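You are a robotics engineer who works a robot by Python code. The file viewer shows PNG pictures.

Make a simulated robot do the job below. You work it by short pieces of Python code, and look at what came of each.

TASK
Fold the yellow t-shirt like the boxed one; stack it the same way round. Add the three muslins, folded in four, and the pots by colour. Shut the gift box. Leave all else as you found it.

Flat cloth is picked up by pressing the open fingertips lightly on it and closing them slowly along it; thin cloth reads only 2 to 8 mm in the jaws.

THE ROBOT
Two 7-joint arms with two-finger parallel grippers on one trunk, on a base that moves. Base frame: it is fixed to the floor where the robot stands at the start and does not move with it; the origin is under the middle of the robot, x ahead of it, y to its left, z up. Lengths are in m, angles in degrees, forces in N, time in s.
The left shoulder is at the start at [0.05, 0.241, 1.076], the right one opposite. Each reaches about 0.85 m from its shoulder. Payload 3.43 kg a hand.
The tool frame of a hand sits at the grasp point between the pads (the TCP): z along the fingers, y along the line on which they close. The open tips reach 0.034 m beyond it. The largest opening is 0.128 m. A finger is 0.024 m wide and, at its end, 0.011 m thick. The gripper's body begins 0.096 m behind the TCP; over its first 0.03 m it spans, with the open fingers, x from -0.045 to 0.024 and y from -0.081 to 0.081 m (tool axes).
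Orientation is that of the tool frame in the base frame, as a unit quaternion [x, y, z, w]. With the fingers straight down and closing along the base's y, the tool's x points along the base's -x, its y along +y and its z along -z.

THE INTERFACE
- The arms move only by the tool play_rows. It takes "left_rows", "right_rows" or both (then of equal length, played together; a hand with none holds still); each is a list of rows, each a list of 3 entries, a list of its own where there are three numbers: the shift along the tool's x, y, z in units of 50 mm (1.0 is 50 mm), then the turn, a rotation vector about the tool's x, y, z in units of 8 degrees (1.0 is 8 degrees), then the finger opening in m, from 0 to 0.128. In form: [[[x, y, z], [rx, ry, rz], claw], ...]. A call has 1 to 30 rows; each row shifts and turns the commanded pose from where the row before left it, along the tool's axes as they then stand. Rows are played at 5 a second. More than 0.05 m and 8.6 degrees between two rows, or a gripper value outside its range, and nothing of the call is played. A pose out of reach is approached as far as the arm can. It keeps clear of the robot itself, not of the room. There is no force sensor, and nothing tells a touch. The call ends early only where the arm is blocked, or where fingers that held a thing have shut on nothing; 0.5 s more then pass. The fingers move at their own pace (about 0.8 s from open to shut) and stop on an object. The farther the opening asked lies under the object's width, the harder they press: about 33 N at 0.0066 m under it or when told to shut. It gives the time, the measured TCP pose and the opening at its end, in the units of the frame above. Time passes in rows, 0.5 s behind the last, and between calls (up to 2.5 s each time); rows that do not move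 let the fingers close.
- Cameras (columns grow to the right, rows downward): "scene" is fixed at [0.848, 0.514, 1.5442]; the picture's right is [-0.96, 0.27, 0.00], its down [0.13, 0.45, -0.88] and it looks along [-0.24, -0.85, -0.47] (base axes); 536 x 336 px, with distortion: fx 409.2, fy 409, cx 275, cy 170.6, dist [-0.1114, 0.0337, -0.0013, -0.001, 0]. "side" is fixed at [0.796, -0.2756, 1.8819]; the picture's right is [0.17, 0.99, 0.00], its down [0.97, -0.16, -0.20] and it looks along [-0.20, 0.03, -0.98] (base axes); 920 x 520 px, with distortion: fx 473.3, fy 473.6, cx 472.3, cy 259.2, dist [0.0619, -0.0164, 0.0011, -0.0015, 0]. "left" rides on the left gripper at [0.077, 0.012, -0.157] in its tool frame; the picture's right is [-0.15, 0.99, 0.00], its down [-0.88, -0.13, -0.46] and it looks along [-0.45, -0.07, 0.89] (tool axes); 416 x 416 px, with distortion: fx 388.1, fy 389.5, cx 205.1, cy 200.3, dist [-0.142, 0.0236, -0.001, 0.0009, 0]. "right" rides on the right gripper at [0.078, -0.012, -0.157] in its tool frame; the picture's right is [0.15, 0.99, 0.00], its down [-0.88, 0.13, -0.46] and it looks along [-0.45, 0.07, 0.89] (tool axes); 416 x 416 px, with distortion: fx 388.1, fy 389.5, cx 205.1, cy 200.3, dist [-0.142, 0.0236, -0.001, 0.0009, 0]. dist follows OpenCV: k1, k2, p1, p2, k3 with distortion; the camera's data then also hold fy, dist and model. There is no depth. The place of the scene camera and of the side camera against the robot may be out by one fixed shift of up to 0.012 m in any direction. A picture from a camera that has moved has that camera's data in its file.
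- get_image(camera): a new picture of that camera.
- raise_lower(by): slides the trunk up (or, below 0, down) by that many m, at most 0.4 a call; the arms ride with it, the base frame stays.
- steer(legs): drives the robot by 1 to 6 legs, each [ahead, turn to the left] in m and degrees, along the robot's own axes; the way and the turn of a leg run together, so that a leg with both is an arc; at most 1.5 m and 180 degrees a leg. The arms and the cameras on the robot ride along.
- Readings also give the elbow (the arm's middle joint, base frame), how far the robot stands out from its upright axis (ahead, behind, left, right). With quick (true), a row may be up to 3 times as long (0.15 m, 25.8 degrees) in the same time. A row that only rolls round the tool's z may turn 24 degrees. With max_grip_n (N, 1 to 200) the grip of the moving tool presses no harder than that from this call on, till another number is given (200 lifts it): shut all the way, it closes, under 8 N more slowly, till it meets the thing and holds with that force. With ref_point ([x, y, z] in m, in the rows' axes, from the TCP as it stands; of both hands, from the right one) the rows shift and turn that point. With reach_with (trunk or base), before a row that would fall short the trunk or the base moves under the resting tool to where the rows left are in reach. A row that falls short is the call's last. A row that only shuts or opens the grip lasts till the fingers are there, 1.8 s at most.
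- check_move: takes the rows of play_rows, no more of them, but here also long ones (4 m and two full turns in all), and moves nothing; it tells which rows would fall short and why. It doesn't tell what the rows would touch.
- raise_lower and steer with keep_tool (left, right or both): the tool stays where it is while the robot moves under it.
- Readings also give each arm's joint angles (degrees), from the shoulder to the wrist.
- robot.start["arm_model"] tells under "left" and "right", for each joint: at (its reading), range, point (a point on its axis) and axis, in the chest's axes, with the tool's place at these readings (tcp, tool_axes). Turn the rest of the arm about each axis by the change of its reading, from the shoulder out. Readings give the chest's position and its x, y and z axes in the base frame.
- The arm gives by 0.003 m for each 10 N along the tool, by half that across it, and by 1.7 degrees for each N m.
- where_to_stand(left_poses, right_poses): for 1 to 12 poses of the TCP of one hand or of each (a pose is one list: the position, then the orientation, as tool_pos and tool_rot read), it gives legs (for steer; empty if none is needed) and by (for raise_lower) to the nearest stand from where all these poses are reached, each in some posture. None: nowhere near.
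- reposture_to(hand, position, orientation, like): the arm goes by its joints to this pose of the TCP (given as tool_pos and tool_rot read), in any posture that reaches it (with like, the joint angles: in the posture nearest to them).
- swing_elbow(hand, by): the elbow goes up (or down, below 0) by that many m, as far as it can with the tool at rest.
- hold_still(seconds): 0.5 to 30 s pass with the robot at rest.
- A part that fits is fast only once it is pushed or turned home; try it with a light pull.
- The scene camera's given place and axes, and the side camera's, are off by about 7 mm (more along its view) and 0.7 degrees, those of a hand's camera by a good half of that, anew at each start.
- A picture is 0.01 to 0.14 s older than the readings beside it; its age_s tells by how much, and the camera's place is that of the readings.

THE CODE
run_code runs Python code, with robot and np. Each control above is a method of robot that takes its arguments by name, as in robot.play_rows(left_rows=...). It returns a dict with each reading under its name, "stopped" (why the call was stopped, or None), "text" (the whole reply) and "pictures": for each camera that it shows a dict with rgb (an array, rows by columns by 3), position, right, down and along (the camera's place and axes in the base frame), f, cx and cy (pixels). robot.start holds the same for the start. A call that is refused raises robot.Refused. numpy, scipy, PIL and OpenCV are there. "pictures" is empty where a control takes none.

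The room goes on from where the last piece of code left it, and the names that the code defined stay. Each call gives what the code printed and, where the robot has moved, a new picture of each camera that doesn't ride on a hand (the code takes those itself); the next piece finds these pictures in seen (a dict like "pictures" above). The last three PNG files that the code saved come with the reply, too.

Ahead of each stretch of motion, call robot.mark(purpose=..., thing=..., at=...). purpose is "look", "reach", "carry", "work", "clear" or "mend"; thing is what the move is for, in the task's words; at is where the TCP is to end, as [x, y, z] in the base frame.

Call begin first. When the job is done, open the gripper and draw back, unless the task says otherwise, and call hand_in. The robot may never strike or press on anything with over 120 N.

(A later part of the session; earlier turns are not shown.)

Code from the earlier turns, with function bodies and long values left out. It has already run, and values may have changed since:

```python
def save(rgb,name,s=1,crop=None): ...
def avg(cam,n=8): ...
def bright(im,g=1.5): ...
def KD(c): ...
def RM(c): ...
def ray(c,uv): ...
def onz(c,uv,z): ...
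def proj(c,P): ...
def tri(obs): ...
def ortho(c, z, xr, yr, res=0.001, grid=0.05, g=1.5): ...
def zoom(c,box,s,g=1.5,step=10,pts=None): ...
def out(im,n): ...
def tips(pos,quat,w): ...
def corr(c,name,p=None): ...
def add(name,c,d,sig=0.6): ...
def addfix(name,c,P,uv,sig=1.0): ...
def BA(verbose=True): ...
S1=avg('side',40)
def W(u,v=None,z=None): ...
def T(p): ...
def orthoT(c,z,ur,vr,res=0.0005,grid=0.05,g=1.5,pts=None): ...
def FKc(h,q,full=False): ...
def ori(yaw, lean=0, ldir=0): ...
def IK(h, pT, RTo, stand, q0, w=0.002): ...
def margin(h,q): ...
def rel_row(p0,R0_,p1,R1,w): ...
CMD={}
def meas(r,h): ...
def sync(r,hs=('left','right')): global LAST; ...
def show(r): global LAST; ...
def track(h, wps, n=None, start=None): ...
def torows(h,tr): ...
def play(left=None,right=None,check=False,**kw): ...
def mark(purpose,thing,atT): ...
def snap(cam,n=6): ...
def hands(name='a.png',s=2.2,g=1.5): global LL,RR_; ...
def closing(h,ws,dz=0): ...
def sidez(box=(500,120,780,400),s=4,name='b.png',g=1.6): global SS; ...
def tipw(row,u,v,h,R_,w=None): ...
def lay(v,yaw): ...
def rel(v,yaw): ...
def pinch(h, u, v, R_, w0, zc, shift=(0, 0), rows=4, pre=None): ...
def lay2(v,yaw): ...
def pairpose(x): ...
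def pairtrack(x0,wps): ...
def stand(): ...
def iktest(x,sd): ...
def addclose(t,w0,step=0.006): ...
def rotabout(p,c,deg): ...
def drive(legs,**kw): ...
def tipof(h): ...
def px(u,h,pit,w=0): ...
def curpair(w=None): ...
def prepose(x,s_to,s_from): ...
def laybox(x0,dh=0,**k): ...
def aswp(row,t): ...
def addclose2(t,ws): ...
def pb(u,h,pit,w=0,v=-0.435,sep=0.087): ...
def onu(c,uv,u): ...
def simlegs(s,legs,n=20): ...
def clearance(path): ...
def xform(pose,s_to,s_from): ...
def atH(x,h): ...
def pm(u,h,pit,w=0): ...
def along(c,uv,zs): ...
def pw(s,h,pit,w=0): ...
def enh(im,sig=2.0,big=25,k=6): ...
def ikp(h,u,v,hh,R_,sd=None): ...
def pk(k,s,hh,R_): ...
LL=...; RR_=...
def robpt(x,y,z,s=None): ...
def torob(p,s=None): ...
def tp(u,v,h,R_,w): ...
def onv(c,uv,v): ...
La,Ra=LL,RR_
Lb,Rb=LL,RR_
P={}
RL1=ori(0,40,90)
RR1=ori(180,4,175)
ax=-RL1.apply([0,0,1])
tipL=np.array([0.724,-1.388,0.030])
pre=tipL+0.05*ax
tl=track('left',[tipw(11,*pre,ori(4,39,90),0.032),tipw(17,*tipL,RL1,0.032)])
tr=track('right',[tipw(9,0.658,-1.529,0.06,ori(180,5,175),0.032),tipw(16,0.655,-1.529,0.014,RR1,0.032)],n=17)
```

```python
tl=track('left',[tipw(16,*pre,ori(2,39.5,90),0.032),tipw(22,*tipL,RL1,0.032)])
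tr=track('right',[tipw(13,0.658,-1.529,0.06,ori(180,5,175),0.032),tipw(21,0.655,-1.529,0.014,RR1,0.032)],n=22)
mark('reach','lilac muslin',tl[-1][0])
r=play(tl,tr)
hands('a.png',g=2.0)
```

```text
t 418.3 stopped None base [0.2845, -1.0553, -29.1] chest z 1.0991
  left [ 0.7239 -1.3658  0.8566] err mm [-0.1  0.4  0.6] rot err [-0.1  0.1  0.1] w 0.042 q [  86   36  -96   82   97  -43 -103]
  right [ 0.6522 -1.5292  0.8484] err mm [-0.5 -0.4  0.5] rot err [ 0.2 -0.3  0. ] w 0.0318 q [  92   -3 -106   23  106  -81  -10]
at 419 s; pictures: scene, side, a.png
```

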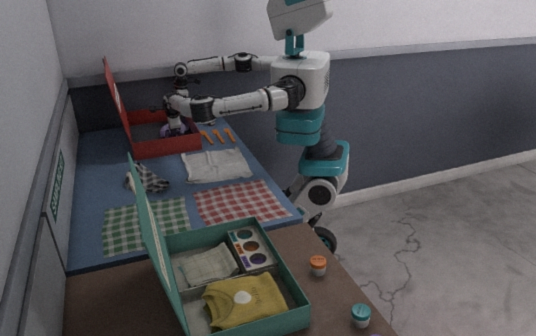

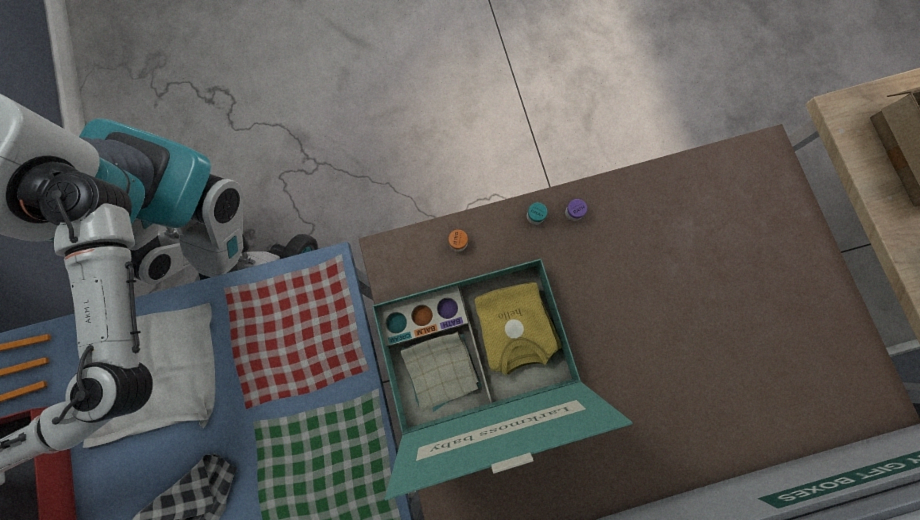

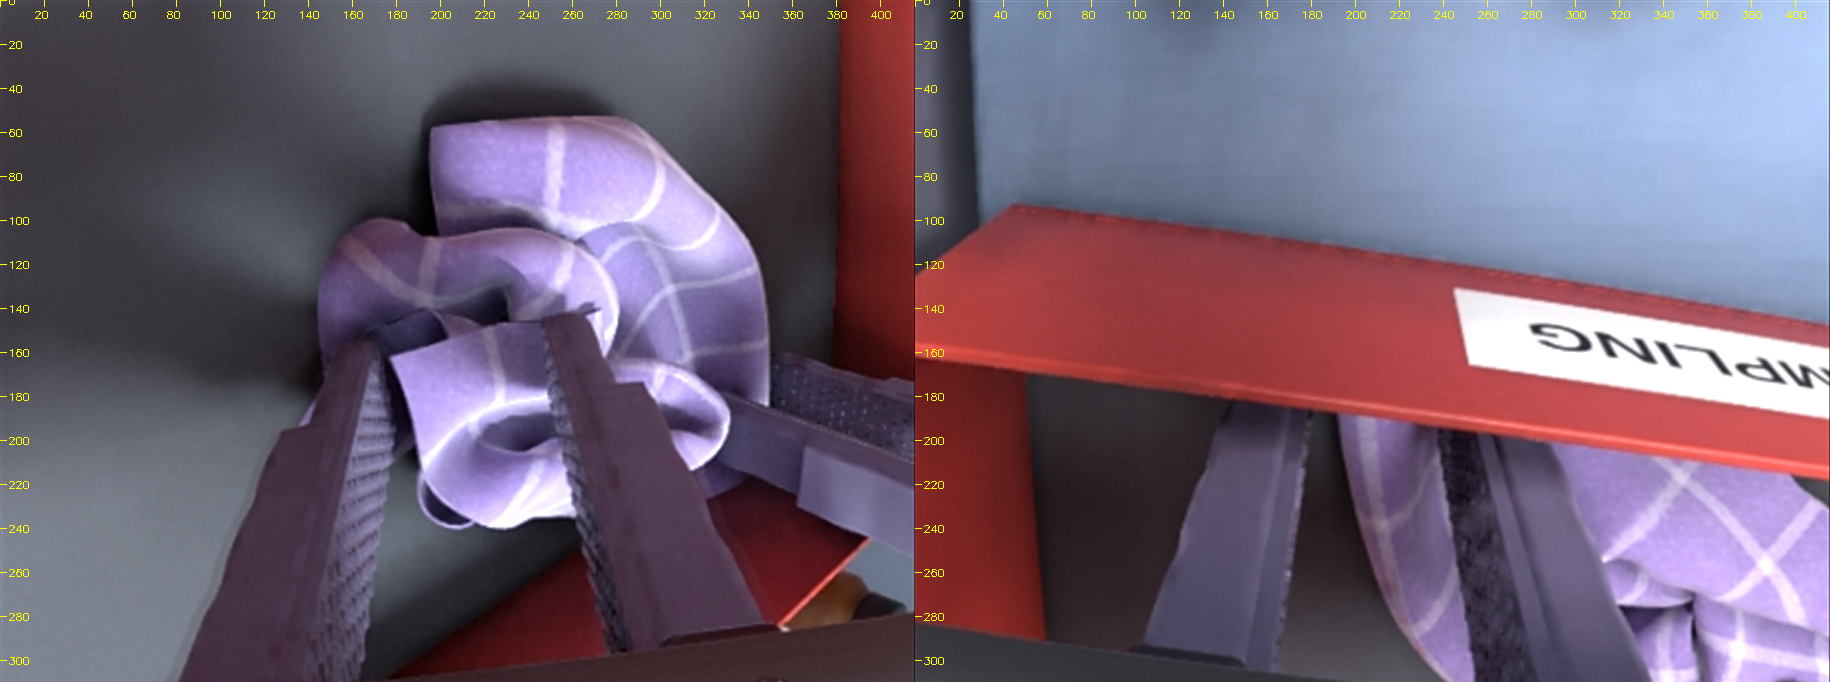

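```python
ws=[0.026,0.020,0.013,0.006,0,0]
tl=[(CMD['left'][0],CMD['left'][1],w) for w in ws];tr=[(CMD['right'][0],CMD['right'][1],w) for w in ws]
r=play(tl,tr)
hands('a.png',g=2.0)
```

```text
t 421.1 stopped None base [0.2845, -1.0553, -29.1] chest z 1.0991
  left [ 0.7239 -1.3658  0.8565] err mm [-0.1  0.4  0.5] rot err [-0.1  0.1  0.1] w 0.0021 q [  86   36  -96   82   97  -43 -103]
  right [ 0.6523 -1.5288  0.848 ] err mm [-0.3  0.   0.1] rot err [-0.2 -0.   0.1] w 0.0021 q [  92   -3 -106   23  106  -81  -10]
at 421 s; pictures: scene, side, a.png
```

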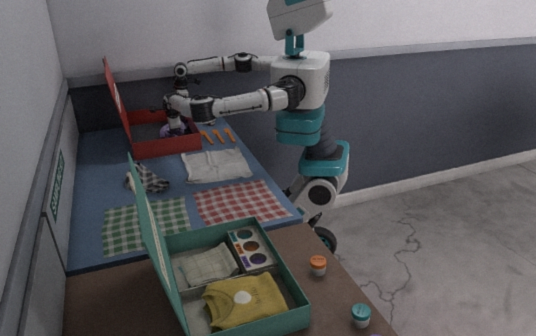

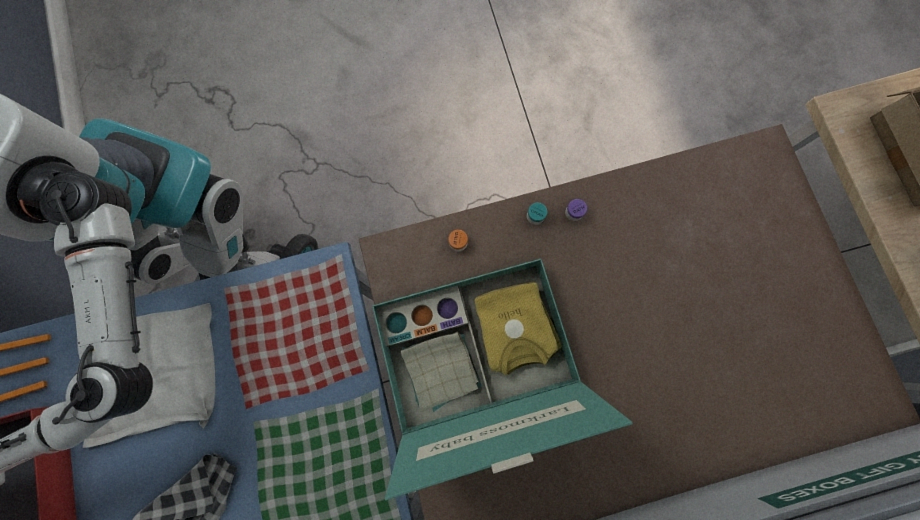

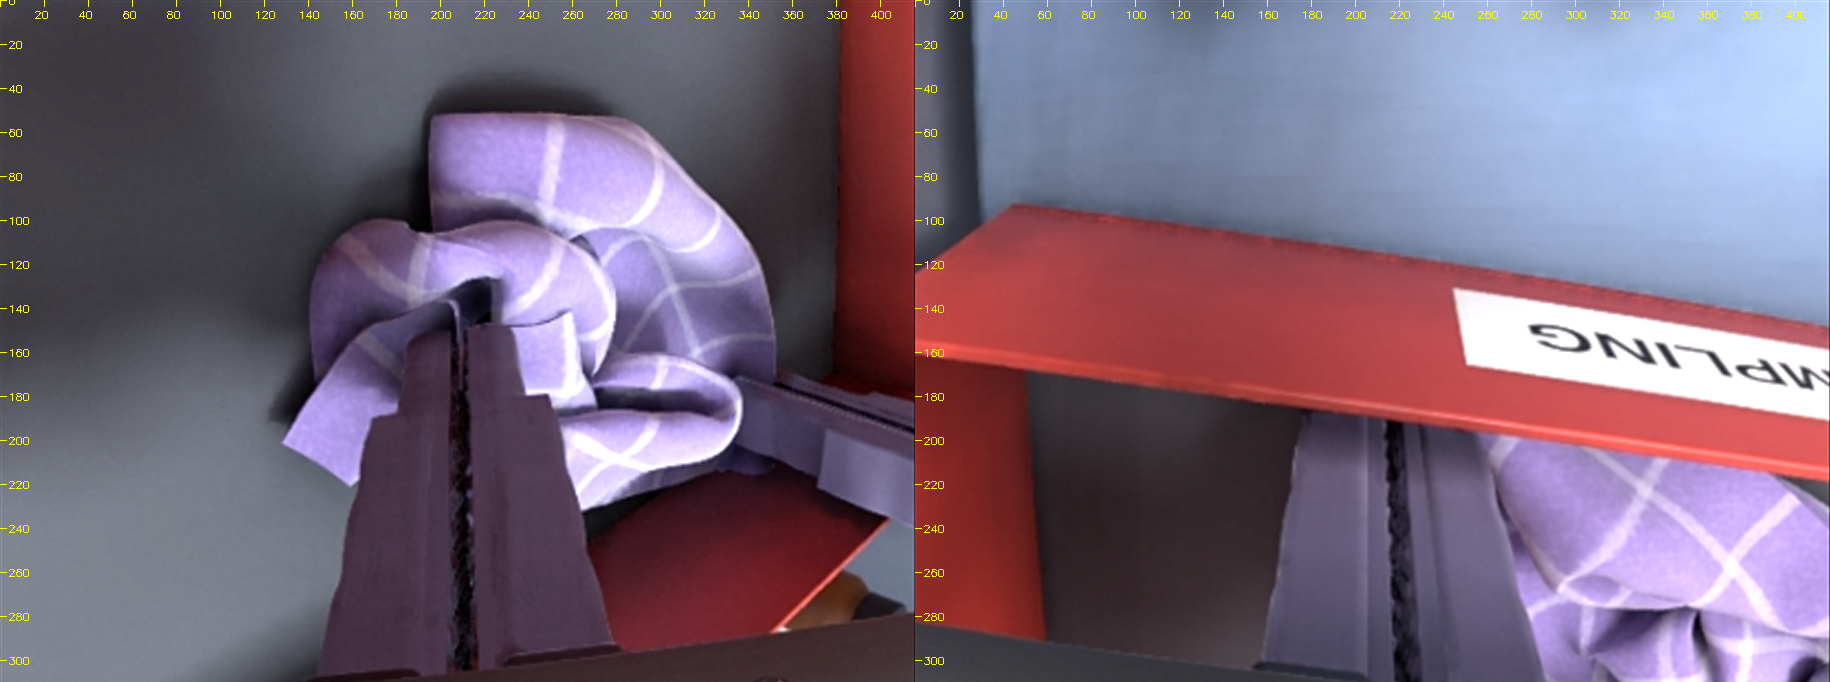

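```python
out(zoom(LL,(120,90,300,240),7,1.7,10),'a.png')
out(zoom(LL,(280,120,416,250),7,2.2,10),'b.png')
```

```text
at 421 s; pictures: a.png, b.png
```

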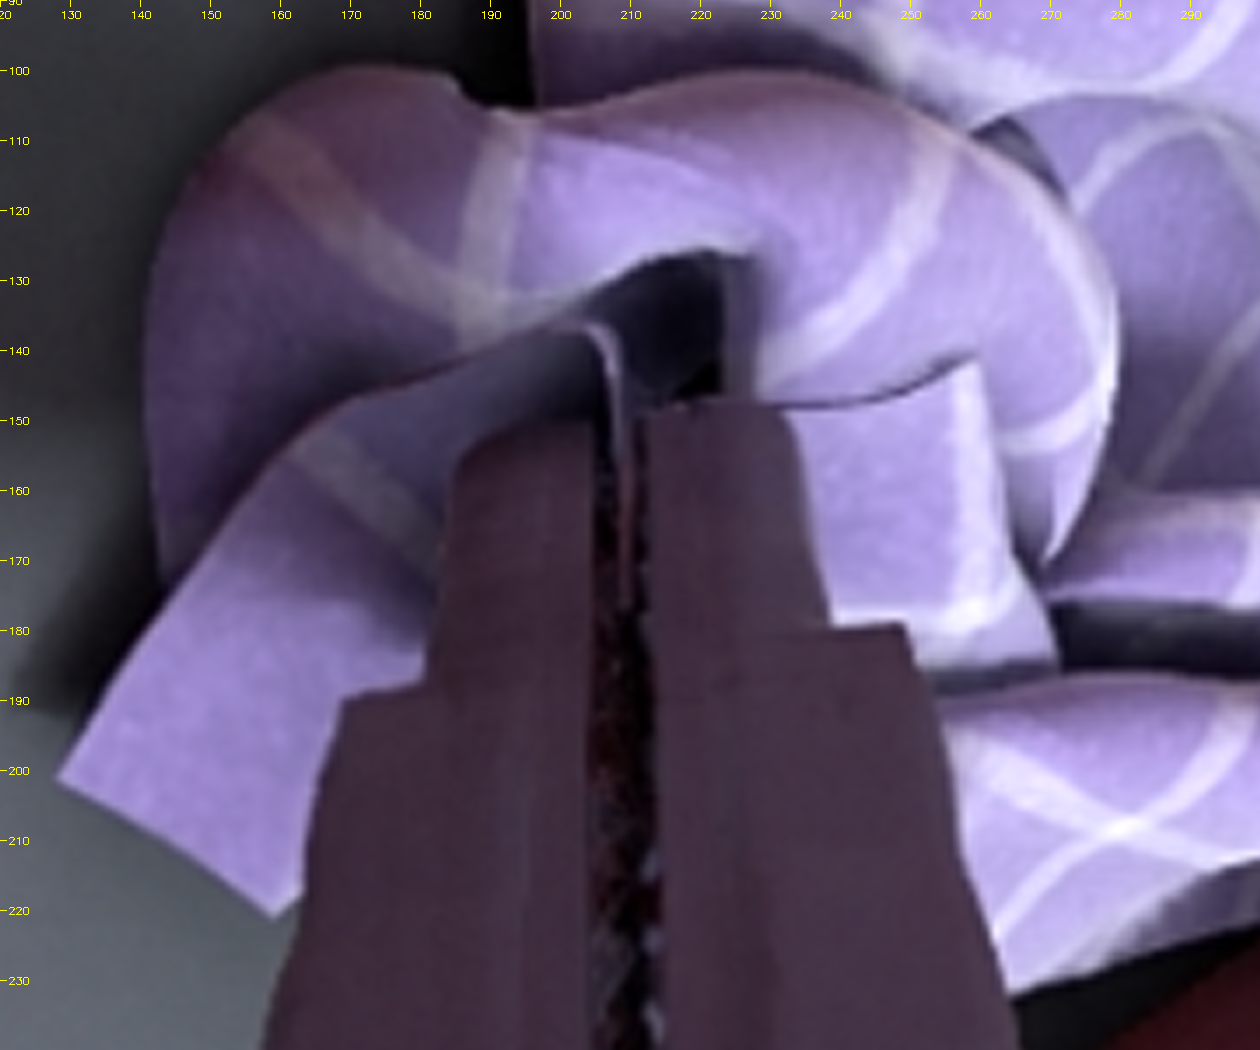

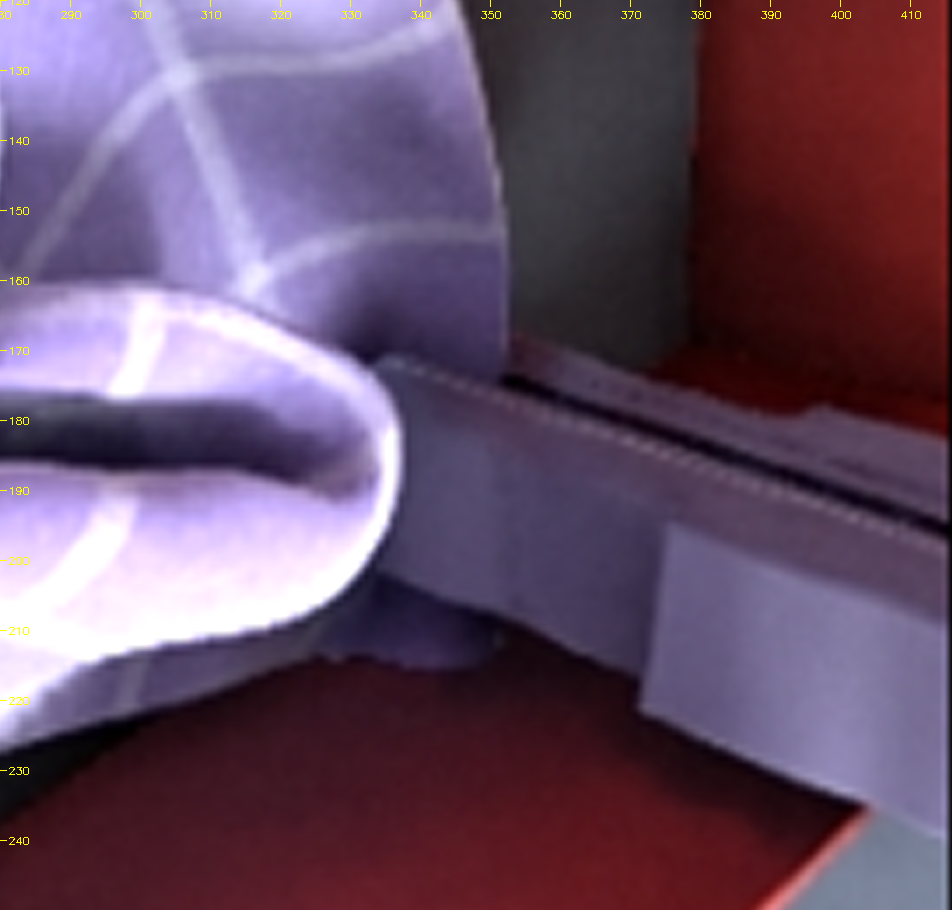

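```python
tl=track('left',[tipw(9,0.727,-1.37,0.095,ori(5,36,90))]);tr=track('right',[tipw(9,0.658,-1.522,0.08,ori(178,8,172))])
r=play(tl,tr,check=True)
if 'every row' in r['text']:
    mark('carry','lilac muslin',tl[-1][0])
    r=play(tl,tr);hands('a.png',g=1.8)
    SC=snap('scene',10);out(zoom(SC,(130,60,230,160),9,1.6,10),'b.png')
```

```text
left rows 9 max step 0.23 max turn 0.13
right rows 9 max step 0.22 max turn 0.09
every row is in reach
t 423.4 stopped None base [0.2845, -1.0553, -29.1] chest z 1.0969
  left [ 0.7272 -1.3502  0.9234] err mm [ 0.2 -0.2  0.9] rot err [ 0.1 -0.2 -0. ] w 0.0021 q [ 96  37 -96  83 102 -53 -97]
  right [ 0.6532 -1.5218  0.9136] err mm [-0.2 -0.5 -0.1] rot err [ 0.3 -0.1  0.4] w 0.0021 q [ 101    4 -108   37  110  -80   -2]
at 424 s; pictures: scene, side, a.png, b.png
```

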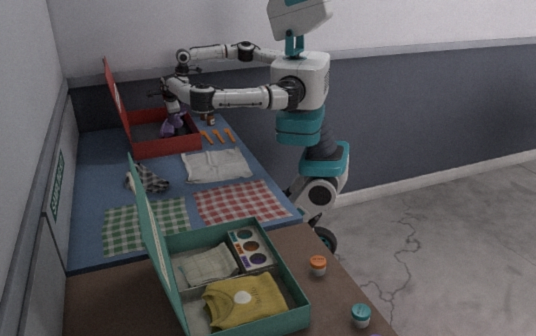

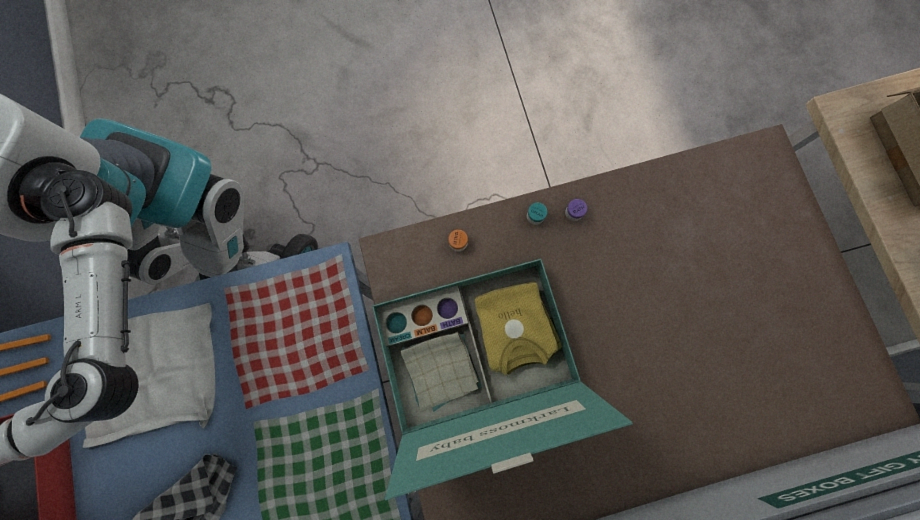

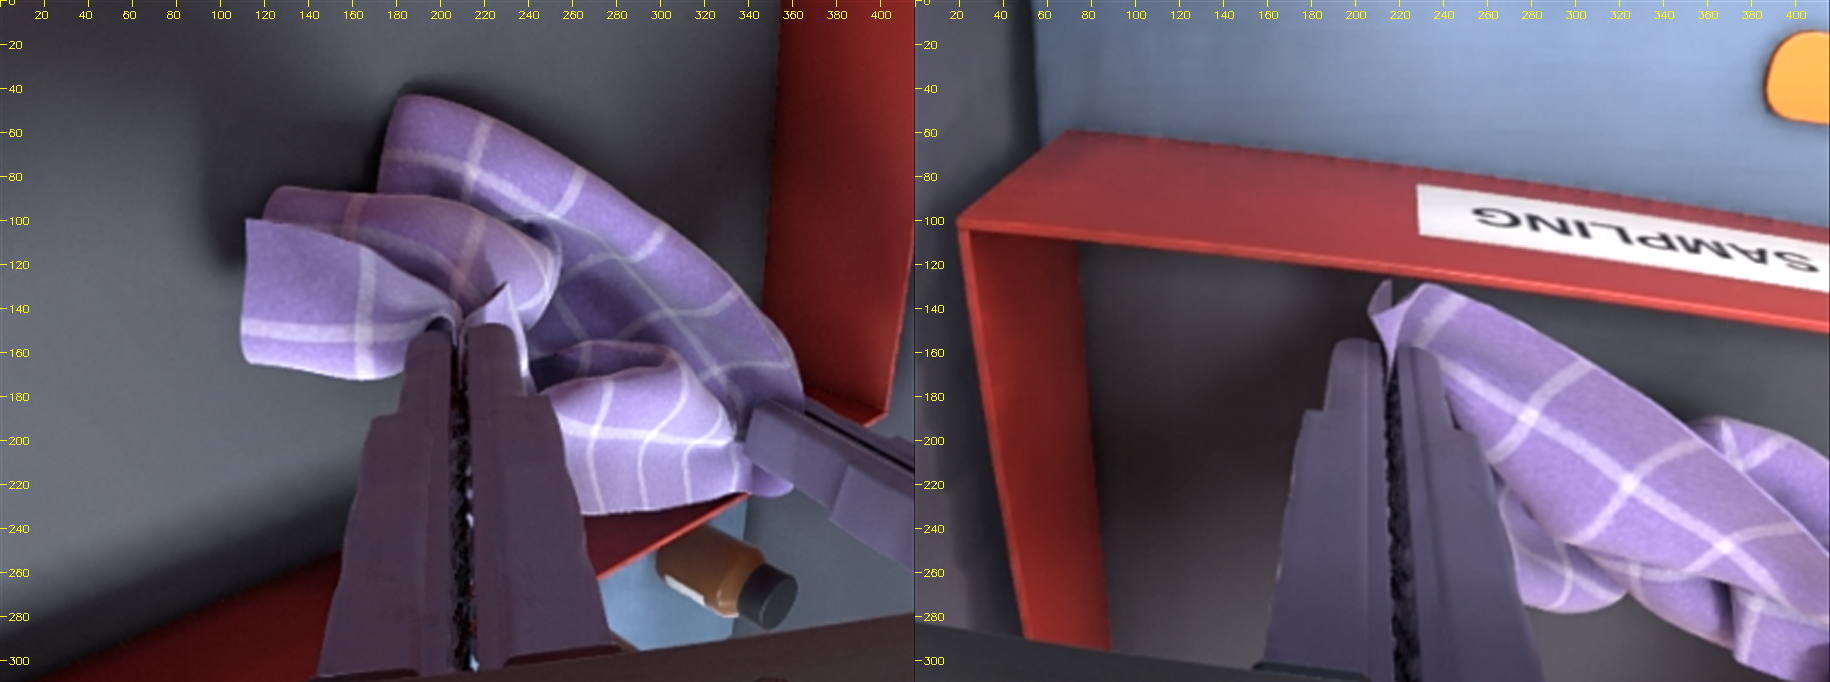

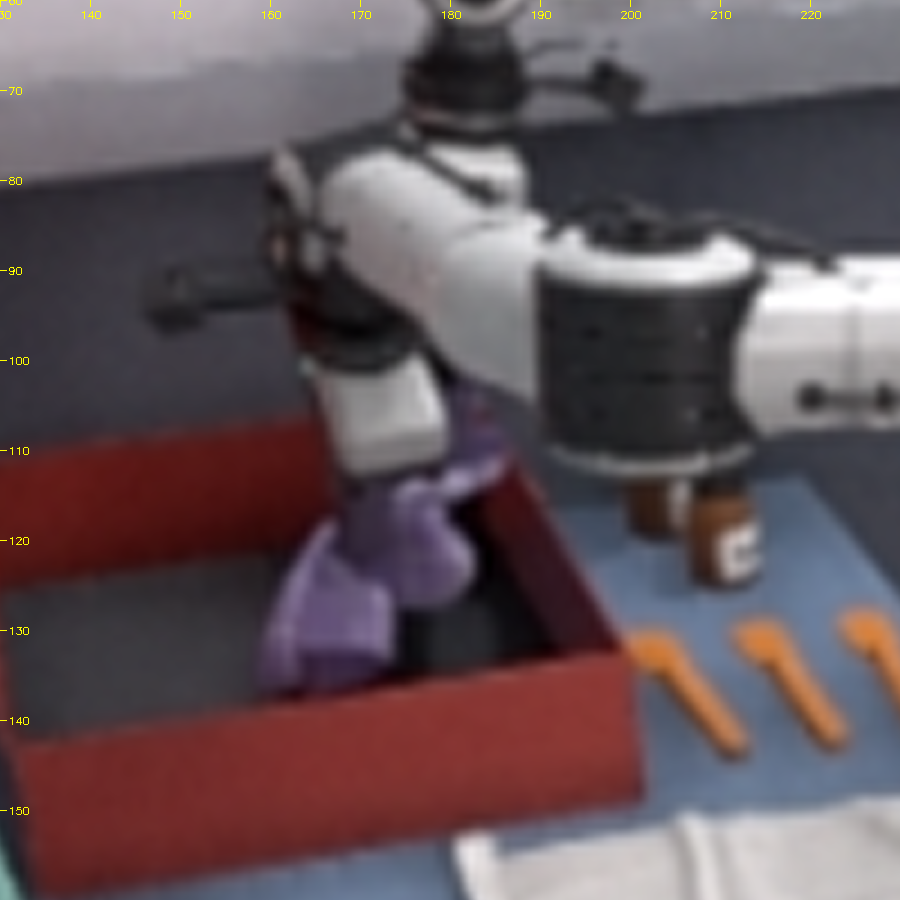

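```python
out(zoom(LL,(150,100,280,215),9,1.8,10),'a.png')
print(proj(LL,[W(tipof('left')+CMD['left'][1].apply([x,0,-d])) for x,d in [(0.012,0),(-0.012,0),(0.012,0.01),(0.012,0.02),(0.012,0.03),(-0.012,0.02)]]).round(1))
out(zoom(RR_,(180,110,416,330),5,1.6,10),'b.png')
```

```text
[[205.8 147.2]
 [212.4 188.5]
 [205.7 153.8]
 [205.5 161.1]
 [205.3 169.1]
 [212.7 205.5]]
at 424 s; pictures: a.png, b.png
```

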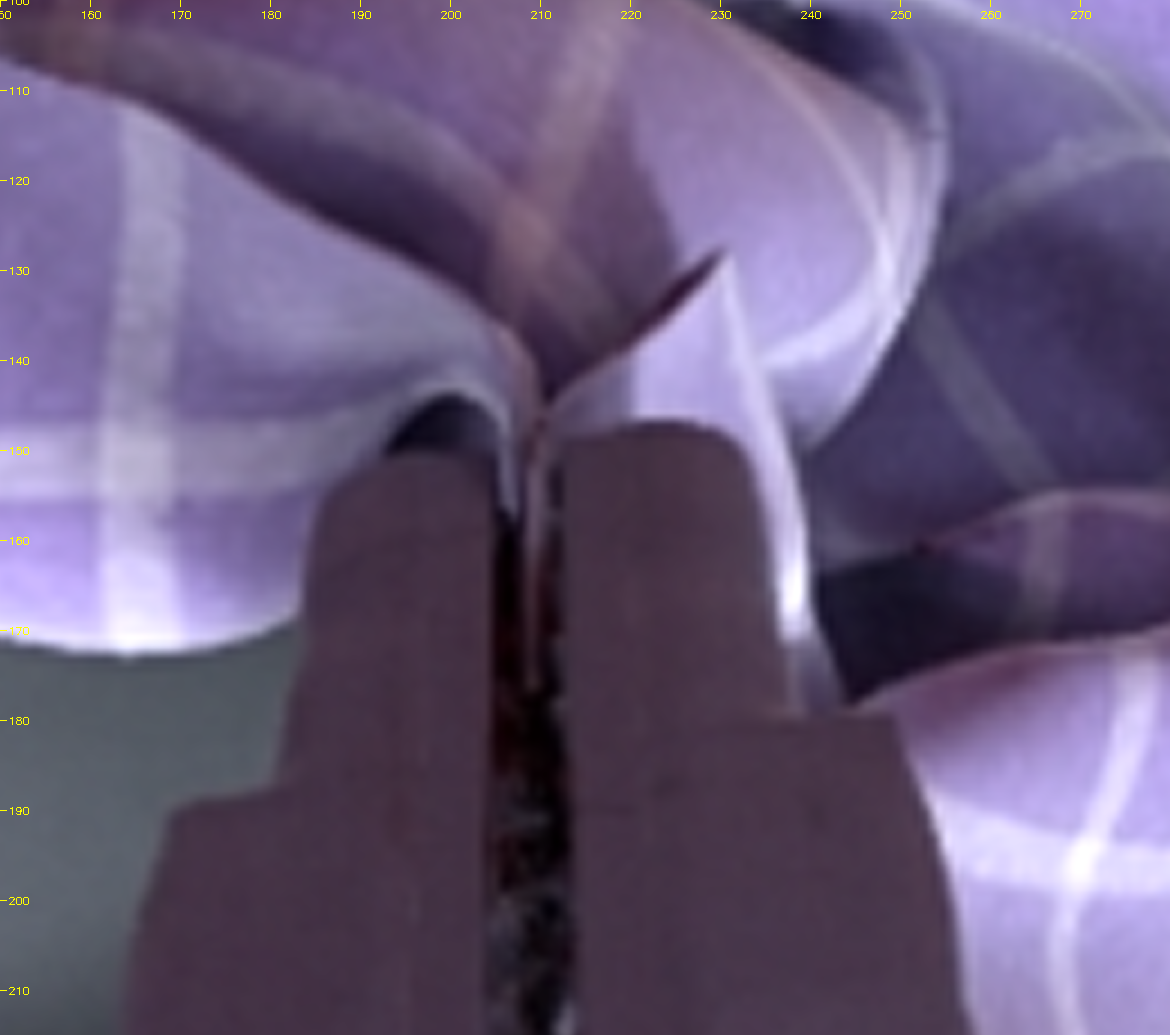

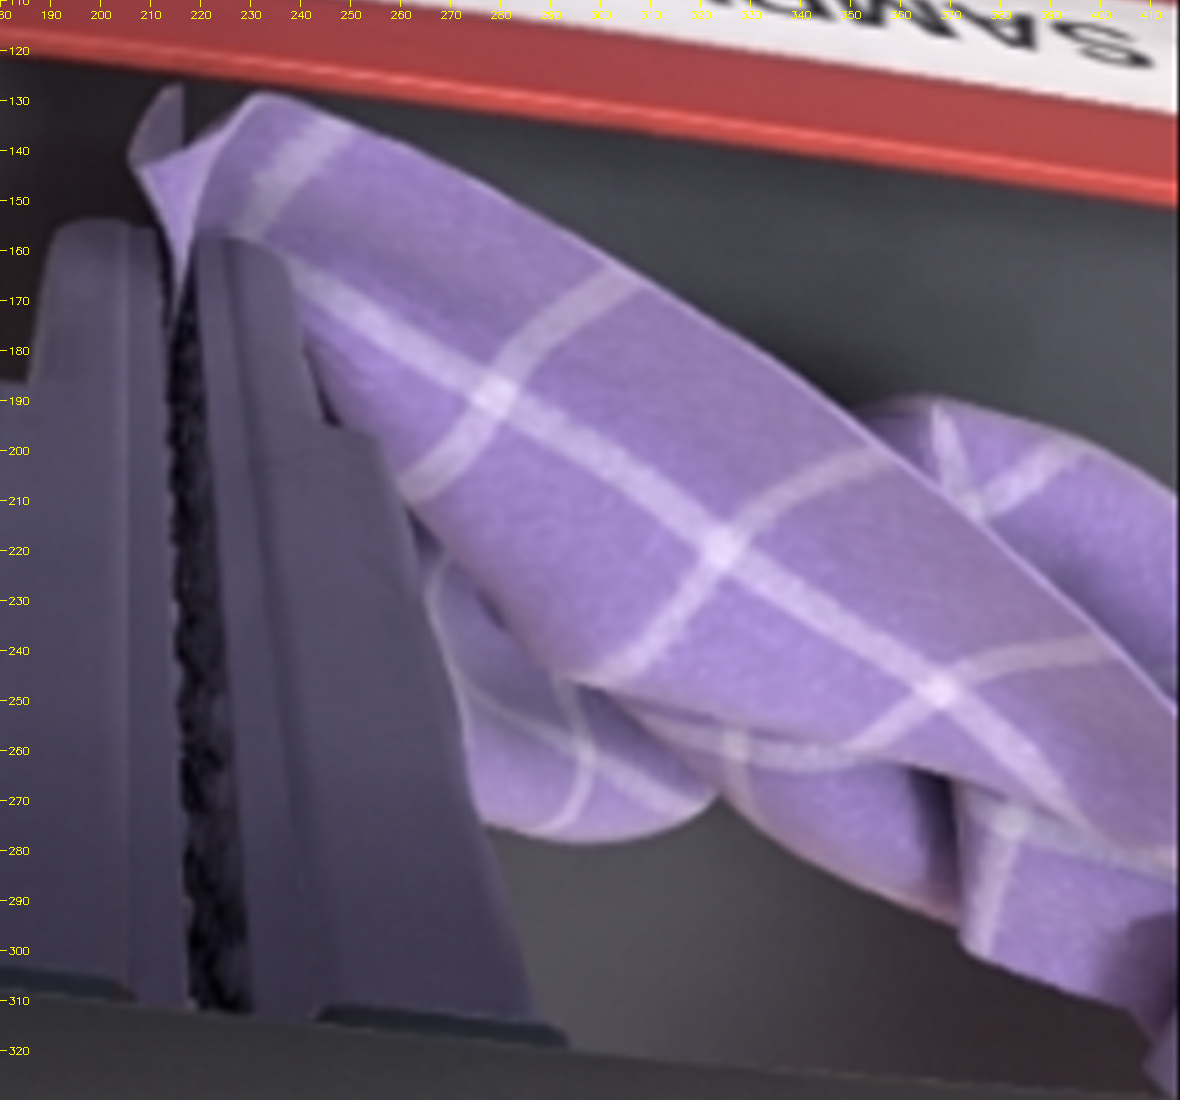

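```python
t1=tipL+0.004*ax;t2=tipL+0.012*ax
tl=track('left',[tipw(7,*t1,RL1,0.0)]);tl+=[(tl[-1][0],tl[-1][1],w) for w in (0.012,0.022)]
tl+=track('left',[tipw(3,*t2,RL1,0.022)],start=tl[-1])
tr=track('right',[tipw(7,0.657,-1.527,0.026,ori(180,5,175))])
mark('mend','lilac muslin (free the second hem)',tl[-1][0])
r=play(tl,tr);hands('a.png',g=1.8)
out(zoom(LL,(120,90,300,240),7,1.7,10),'b.png')
```

```text
t 426.6 stopped None base [0.2845, -1.0553, -29.1] chest z 1.0989
  left [ 0.7242 -1.3576  0.8654] err mm [0.2 0.9 0.2] rot err [ 0.1  0.1 -0. ] w 0.022 q [  88   38  -97   84   98  -43 -103]
  right [ 0.6542 -1.5272  0.8596] err mm [ 0.1 -0.4 -0.3] rot err [-0.1 -0.2  0.1] w 0.0021 q [  94   -1 -108   26  108  -80   -9]
at 427 s; pictures: scene, side, a.png, b.png
```

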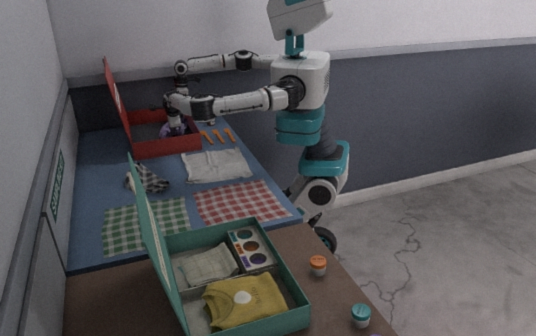

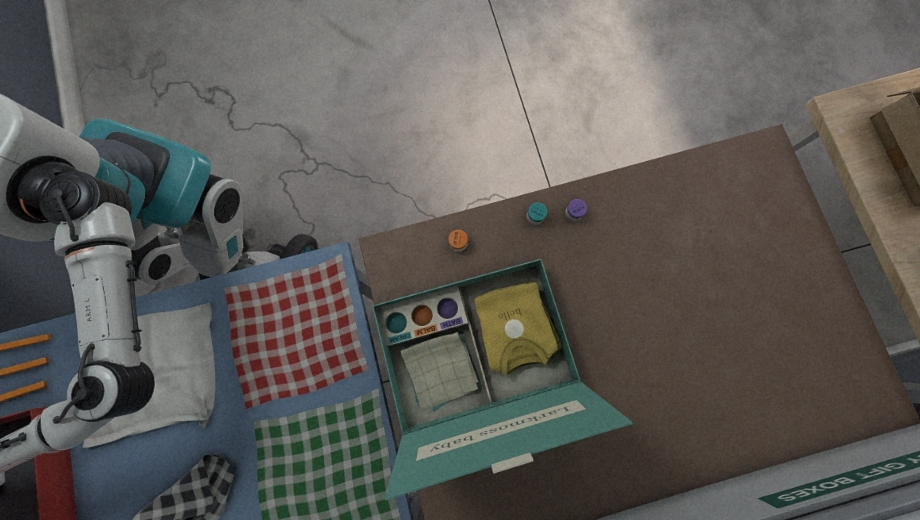

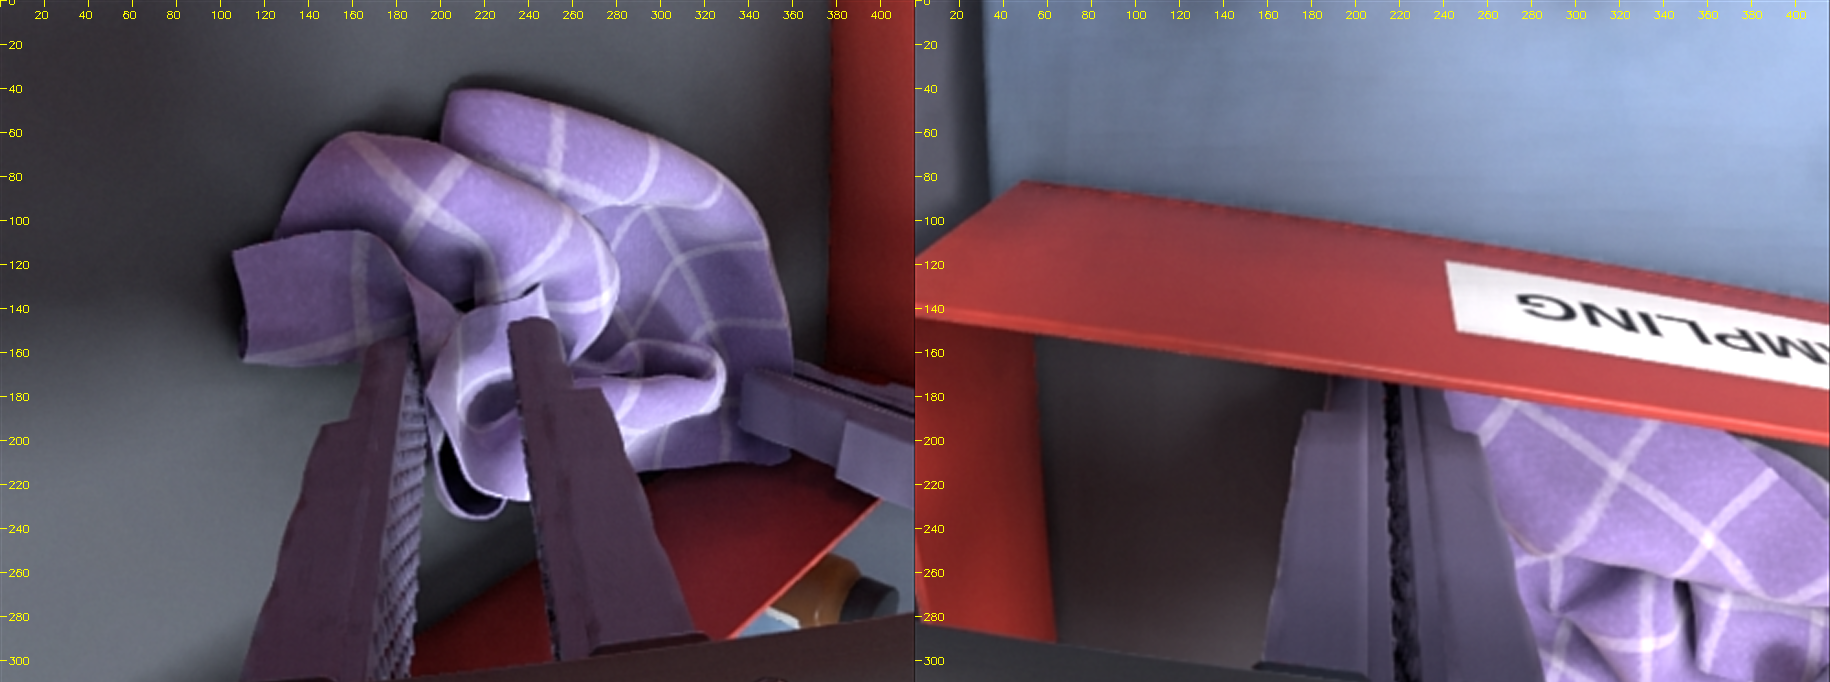

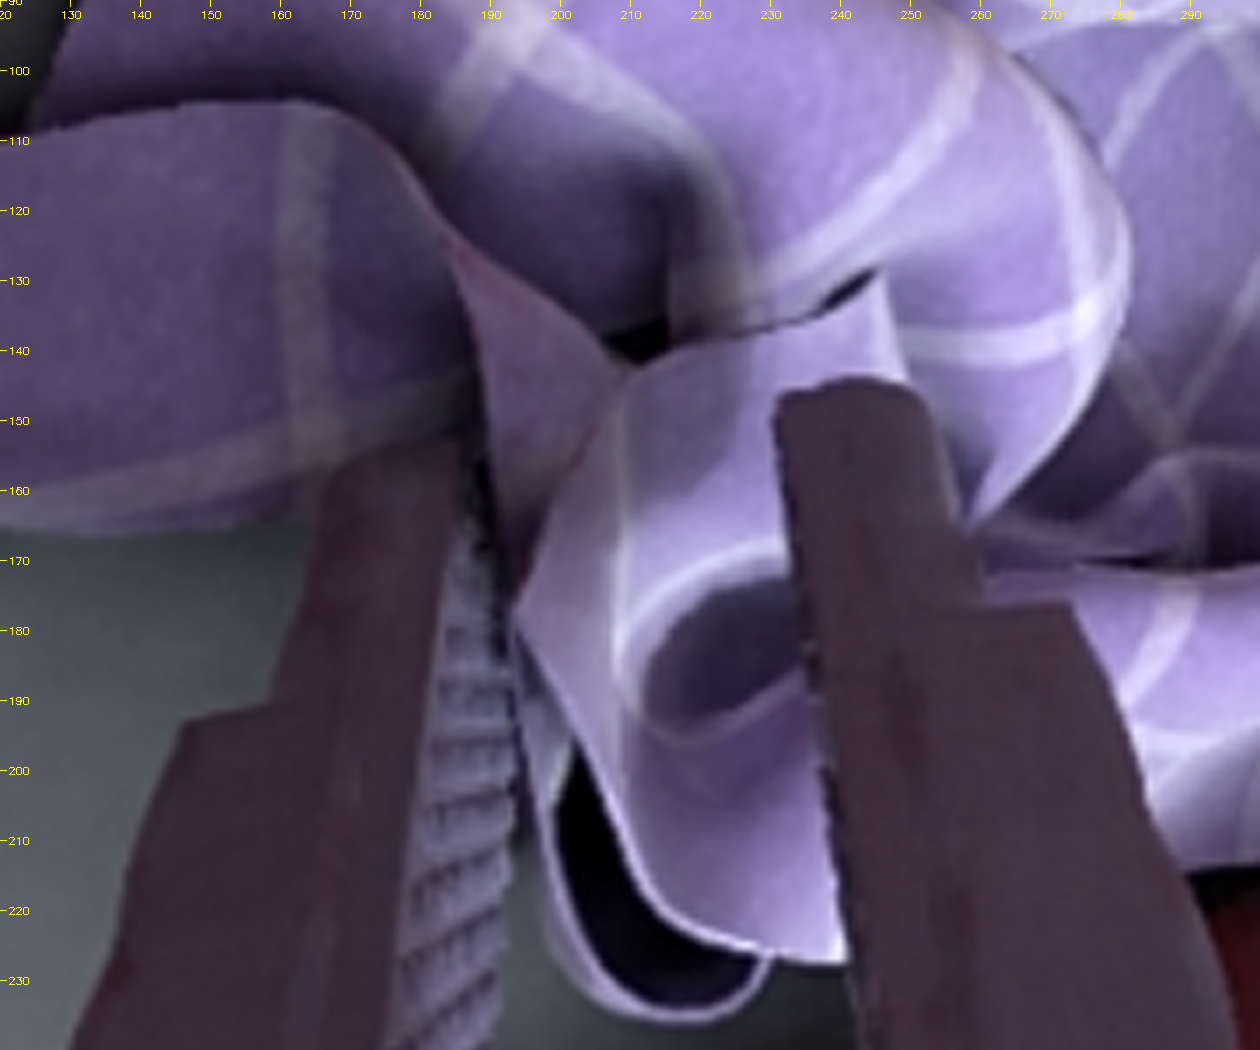

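```python
Lc,Rc_=LL,RR_
pts=[W(tipof('left')+CMD['left'][1].apply([x,y,-d])) for y in (-0.011,0.011) for x,d in [(0.012,0),(-0.012,0)]]
print(proj(RR_,pts).round(1),proj(LL,pts).round(1))
out(zoom(RR_,(270,200,416,345),8,1.8,10,proj(RR_,pts)),'a.png')
SC=snap('scene',16);out(zoom(SC,(145,95,205,145),18,1.7,5,proj(SC,pts)),'b.png')
```

```text
[[413.4 313.9]
 [429.3 289.1]
 [399.5 328. ]
 [415.8 302.5]] [[187.6 149.8]
 [194.8 190.8]
 [229.3 144. ]
 [234.6 185.6]]
at 427 s; pictures: a.png, b.png
```

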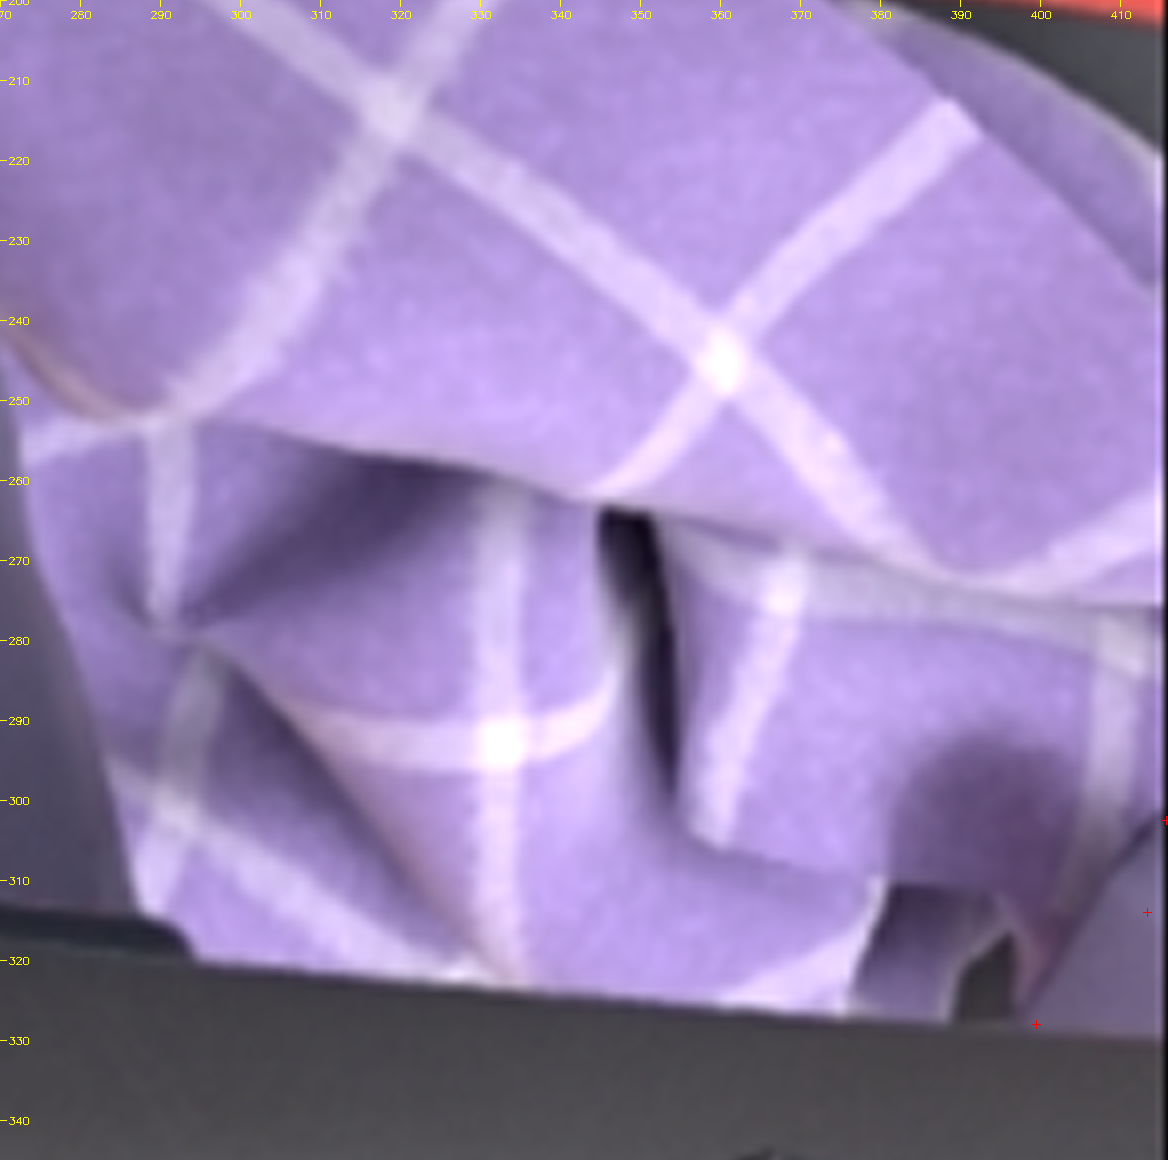

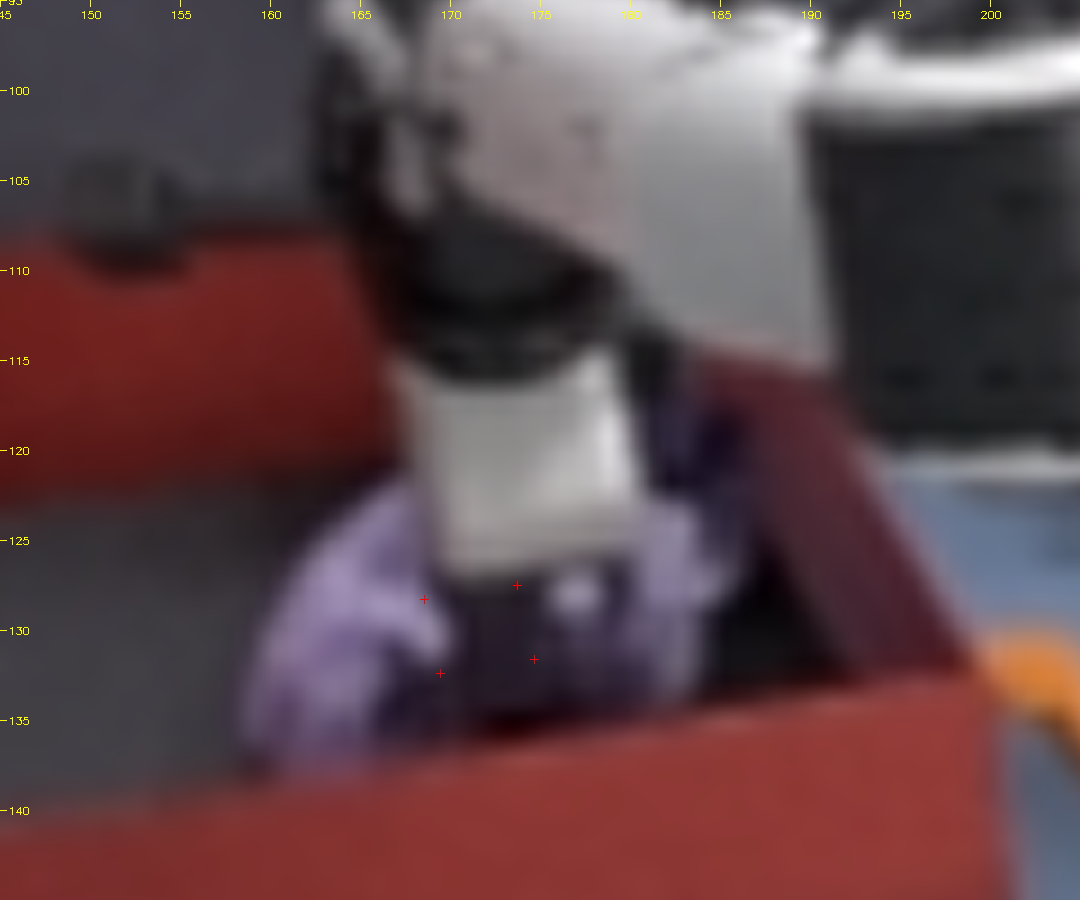

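```python
Rt=CMD['left'][1]
def intool(p,h='left'): return CMD[h][1].inv().apply(p-tipof(h))
for nm,a,b in [('l1 hem',(208.5,143),(401,318)),('l2 hem',(245,129),(358,305)),('x11',(208.5,181),(411,281))]:
    p,e=tri([(Lc,a),(Rc_,b)]);print(nm,T(p).round(3),intool(T(p)).round(4),np.round(e,1).tolist())
# rays of the corner and the second fold in the tool frame
for nm,uv in [('corner',(193,177)),('fold top a',(183,122)),('fold top b',(188,145)),('fold top c',(191,170))]:
    d=Rt.inv().apply(T(ray(Lc,uv)[0]));o=intool(T(Lc['position']))
    print(nm,[ (o+d*(z-o[2])/d[2]).round(4).tolist() for z in (-0.025,-0.015,-0.005,0.005,0.015)])
```

```text
l1 hem [ 0.737 -1.383  0.836] [0.0128 0.0002 0.004 ] [[0.0, -0.0], [0.0, -0.0]]
l2 hem [ 0.734 -1.415  0.831] [0.0098 0.0213 0.0287] [[-0.2, 0.3], [-0.2, 0.2]]
x11 [ 0.711 -1.385  0.828] [-0.0131 -0.0038  0.0118] [[-0.4, 0.9], [-0.8, 0.5]]
corner [[0.007, -0.008, -0.025], [0.0027, -0.0091, -0.015], [-0.0016, -0.0101, -0.005], [-0.0059, -0.0112, 0.005], [-0.0101, -0.0123, 0.015]]
fold top a [[0.0337, -0.0081, -0.025], [0.0311, -0.0092, -0.015], [0.0284, -0.0103, -0.005], [0.0257, -0.0114, 0.005], [0.023, -0.0125, 0.015]]
fold top b [[0.0229, -0.0077, -0.025], [0.0195, -0.0087, -0.015], [0.0162, -0.0098, -0.005], [0.0129, -0.0109, 0.005], [0.0096, -0.0119, 0.015]]
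fold top c [[0.0106, -0.0083, -0.025], [0.0066, -0.0094, -0.015], [0.0025, -0.0105, -0.005], [-0.0016, -0.0116, 0.005], [-0.0056, -0.0127, 0.015]]
at 427 s; pictures: none, as the robot has not moved
```

```python
t3=tipL+0.018*ax+np.array([-0.001,0,0])
tl=track('left',[tipw(2,*t3,RL1,0.022)]);tl+=[(tl[-1][0],tl[-1][1],w) for w in (0.015,0.008,0,0,0)]
n0=len(tl)
tl+=track('left',[tipw(8,0.727,-1.36,0.10,ori(5,36,90))],start=tl[-1])
tr=[tuple(CMD['right'])]*n0+track('right',[tipw(8,0.658,-1.522,0.08,ori(178,8,172))])
mark('carry','lilac muslin',tl[-1][0])
r=play(tl,tr);hands('a.png',g=1.8)
```

```text
t 430.8 stopped None base [0.2845, -1.0553, -29.1] chest z 1.0991
  left [ 0.7269 -1.3398  0.9283] err mm [-0.1  0.2  0.8] rot err [ 0.2 -0.  -0.1] w 0.0021 q [ 95  39 -94  84 101 -54 -97]
  right [ 0.6533 -1.5218  0.9132] err mm [-0.  -0.4 -0.5] rot err [-0.   0.2  0.2] w 0.0021 q [ 101    3 -109   37  110  -80   -1]
at 431 s; pictures: scene, side, a.png
```

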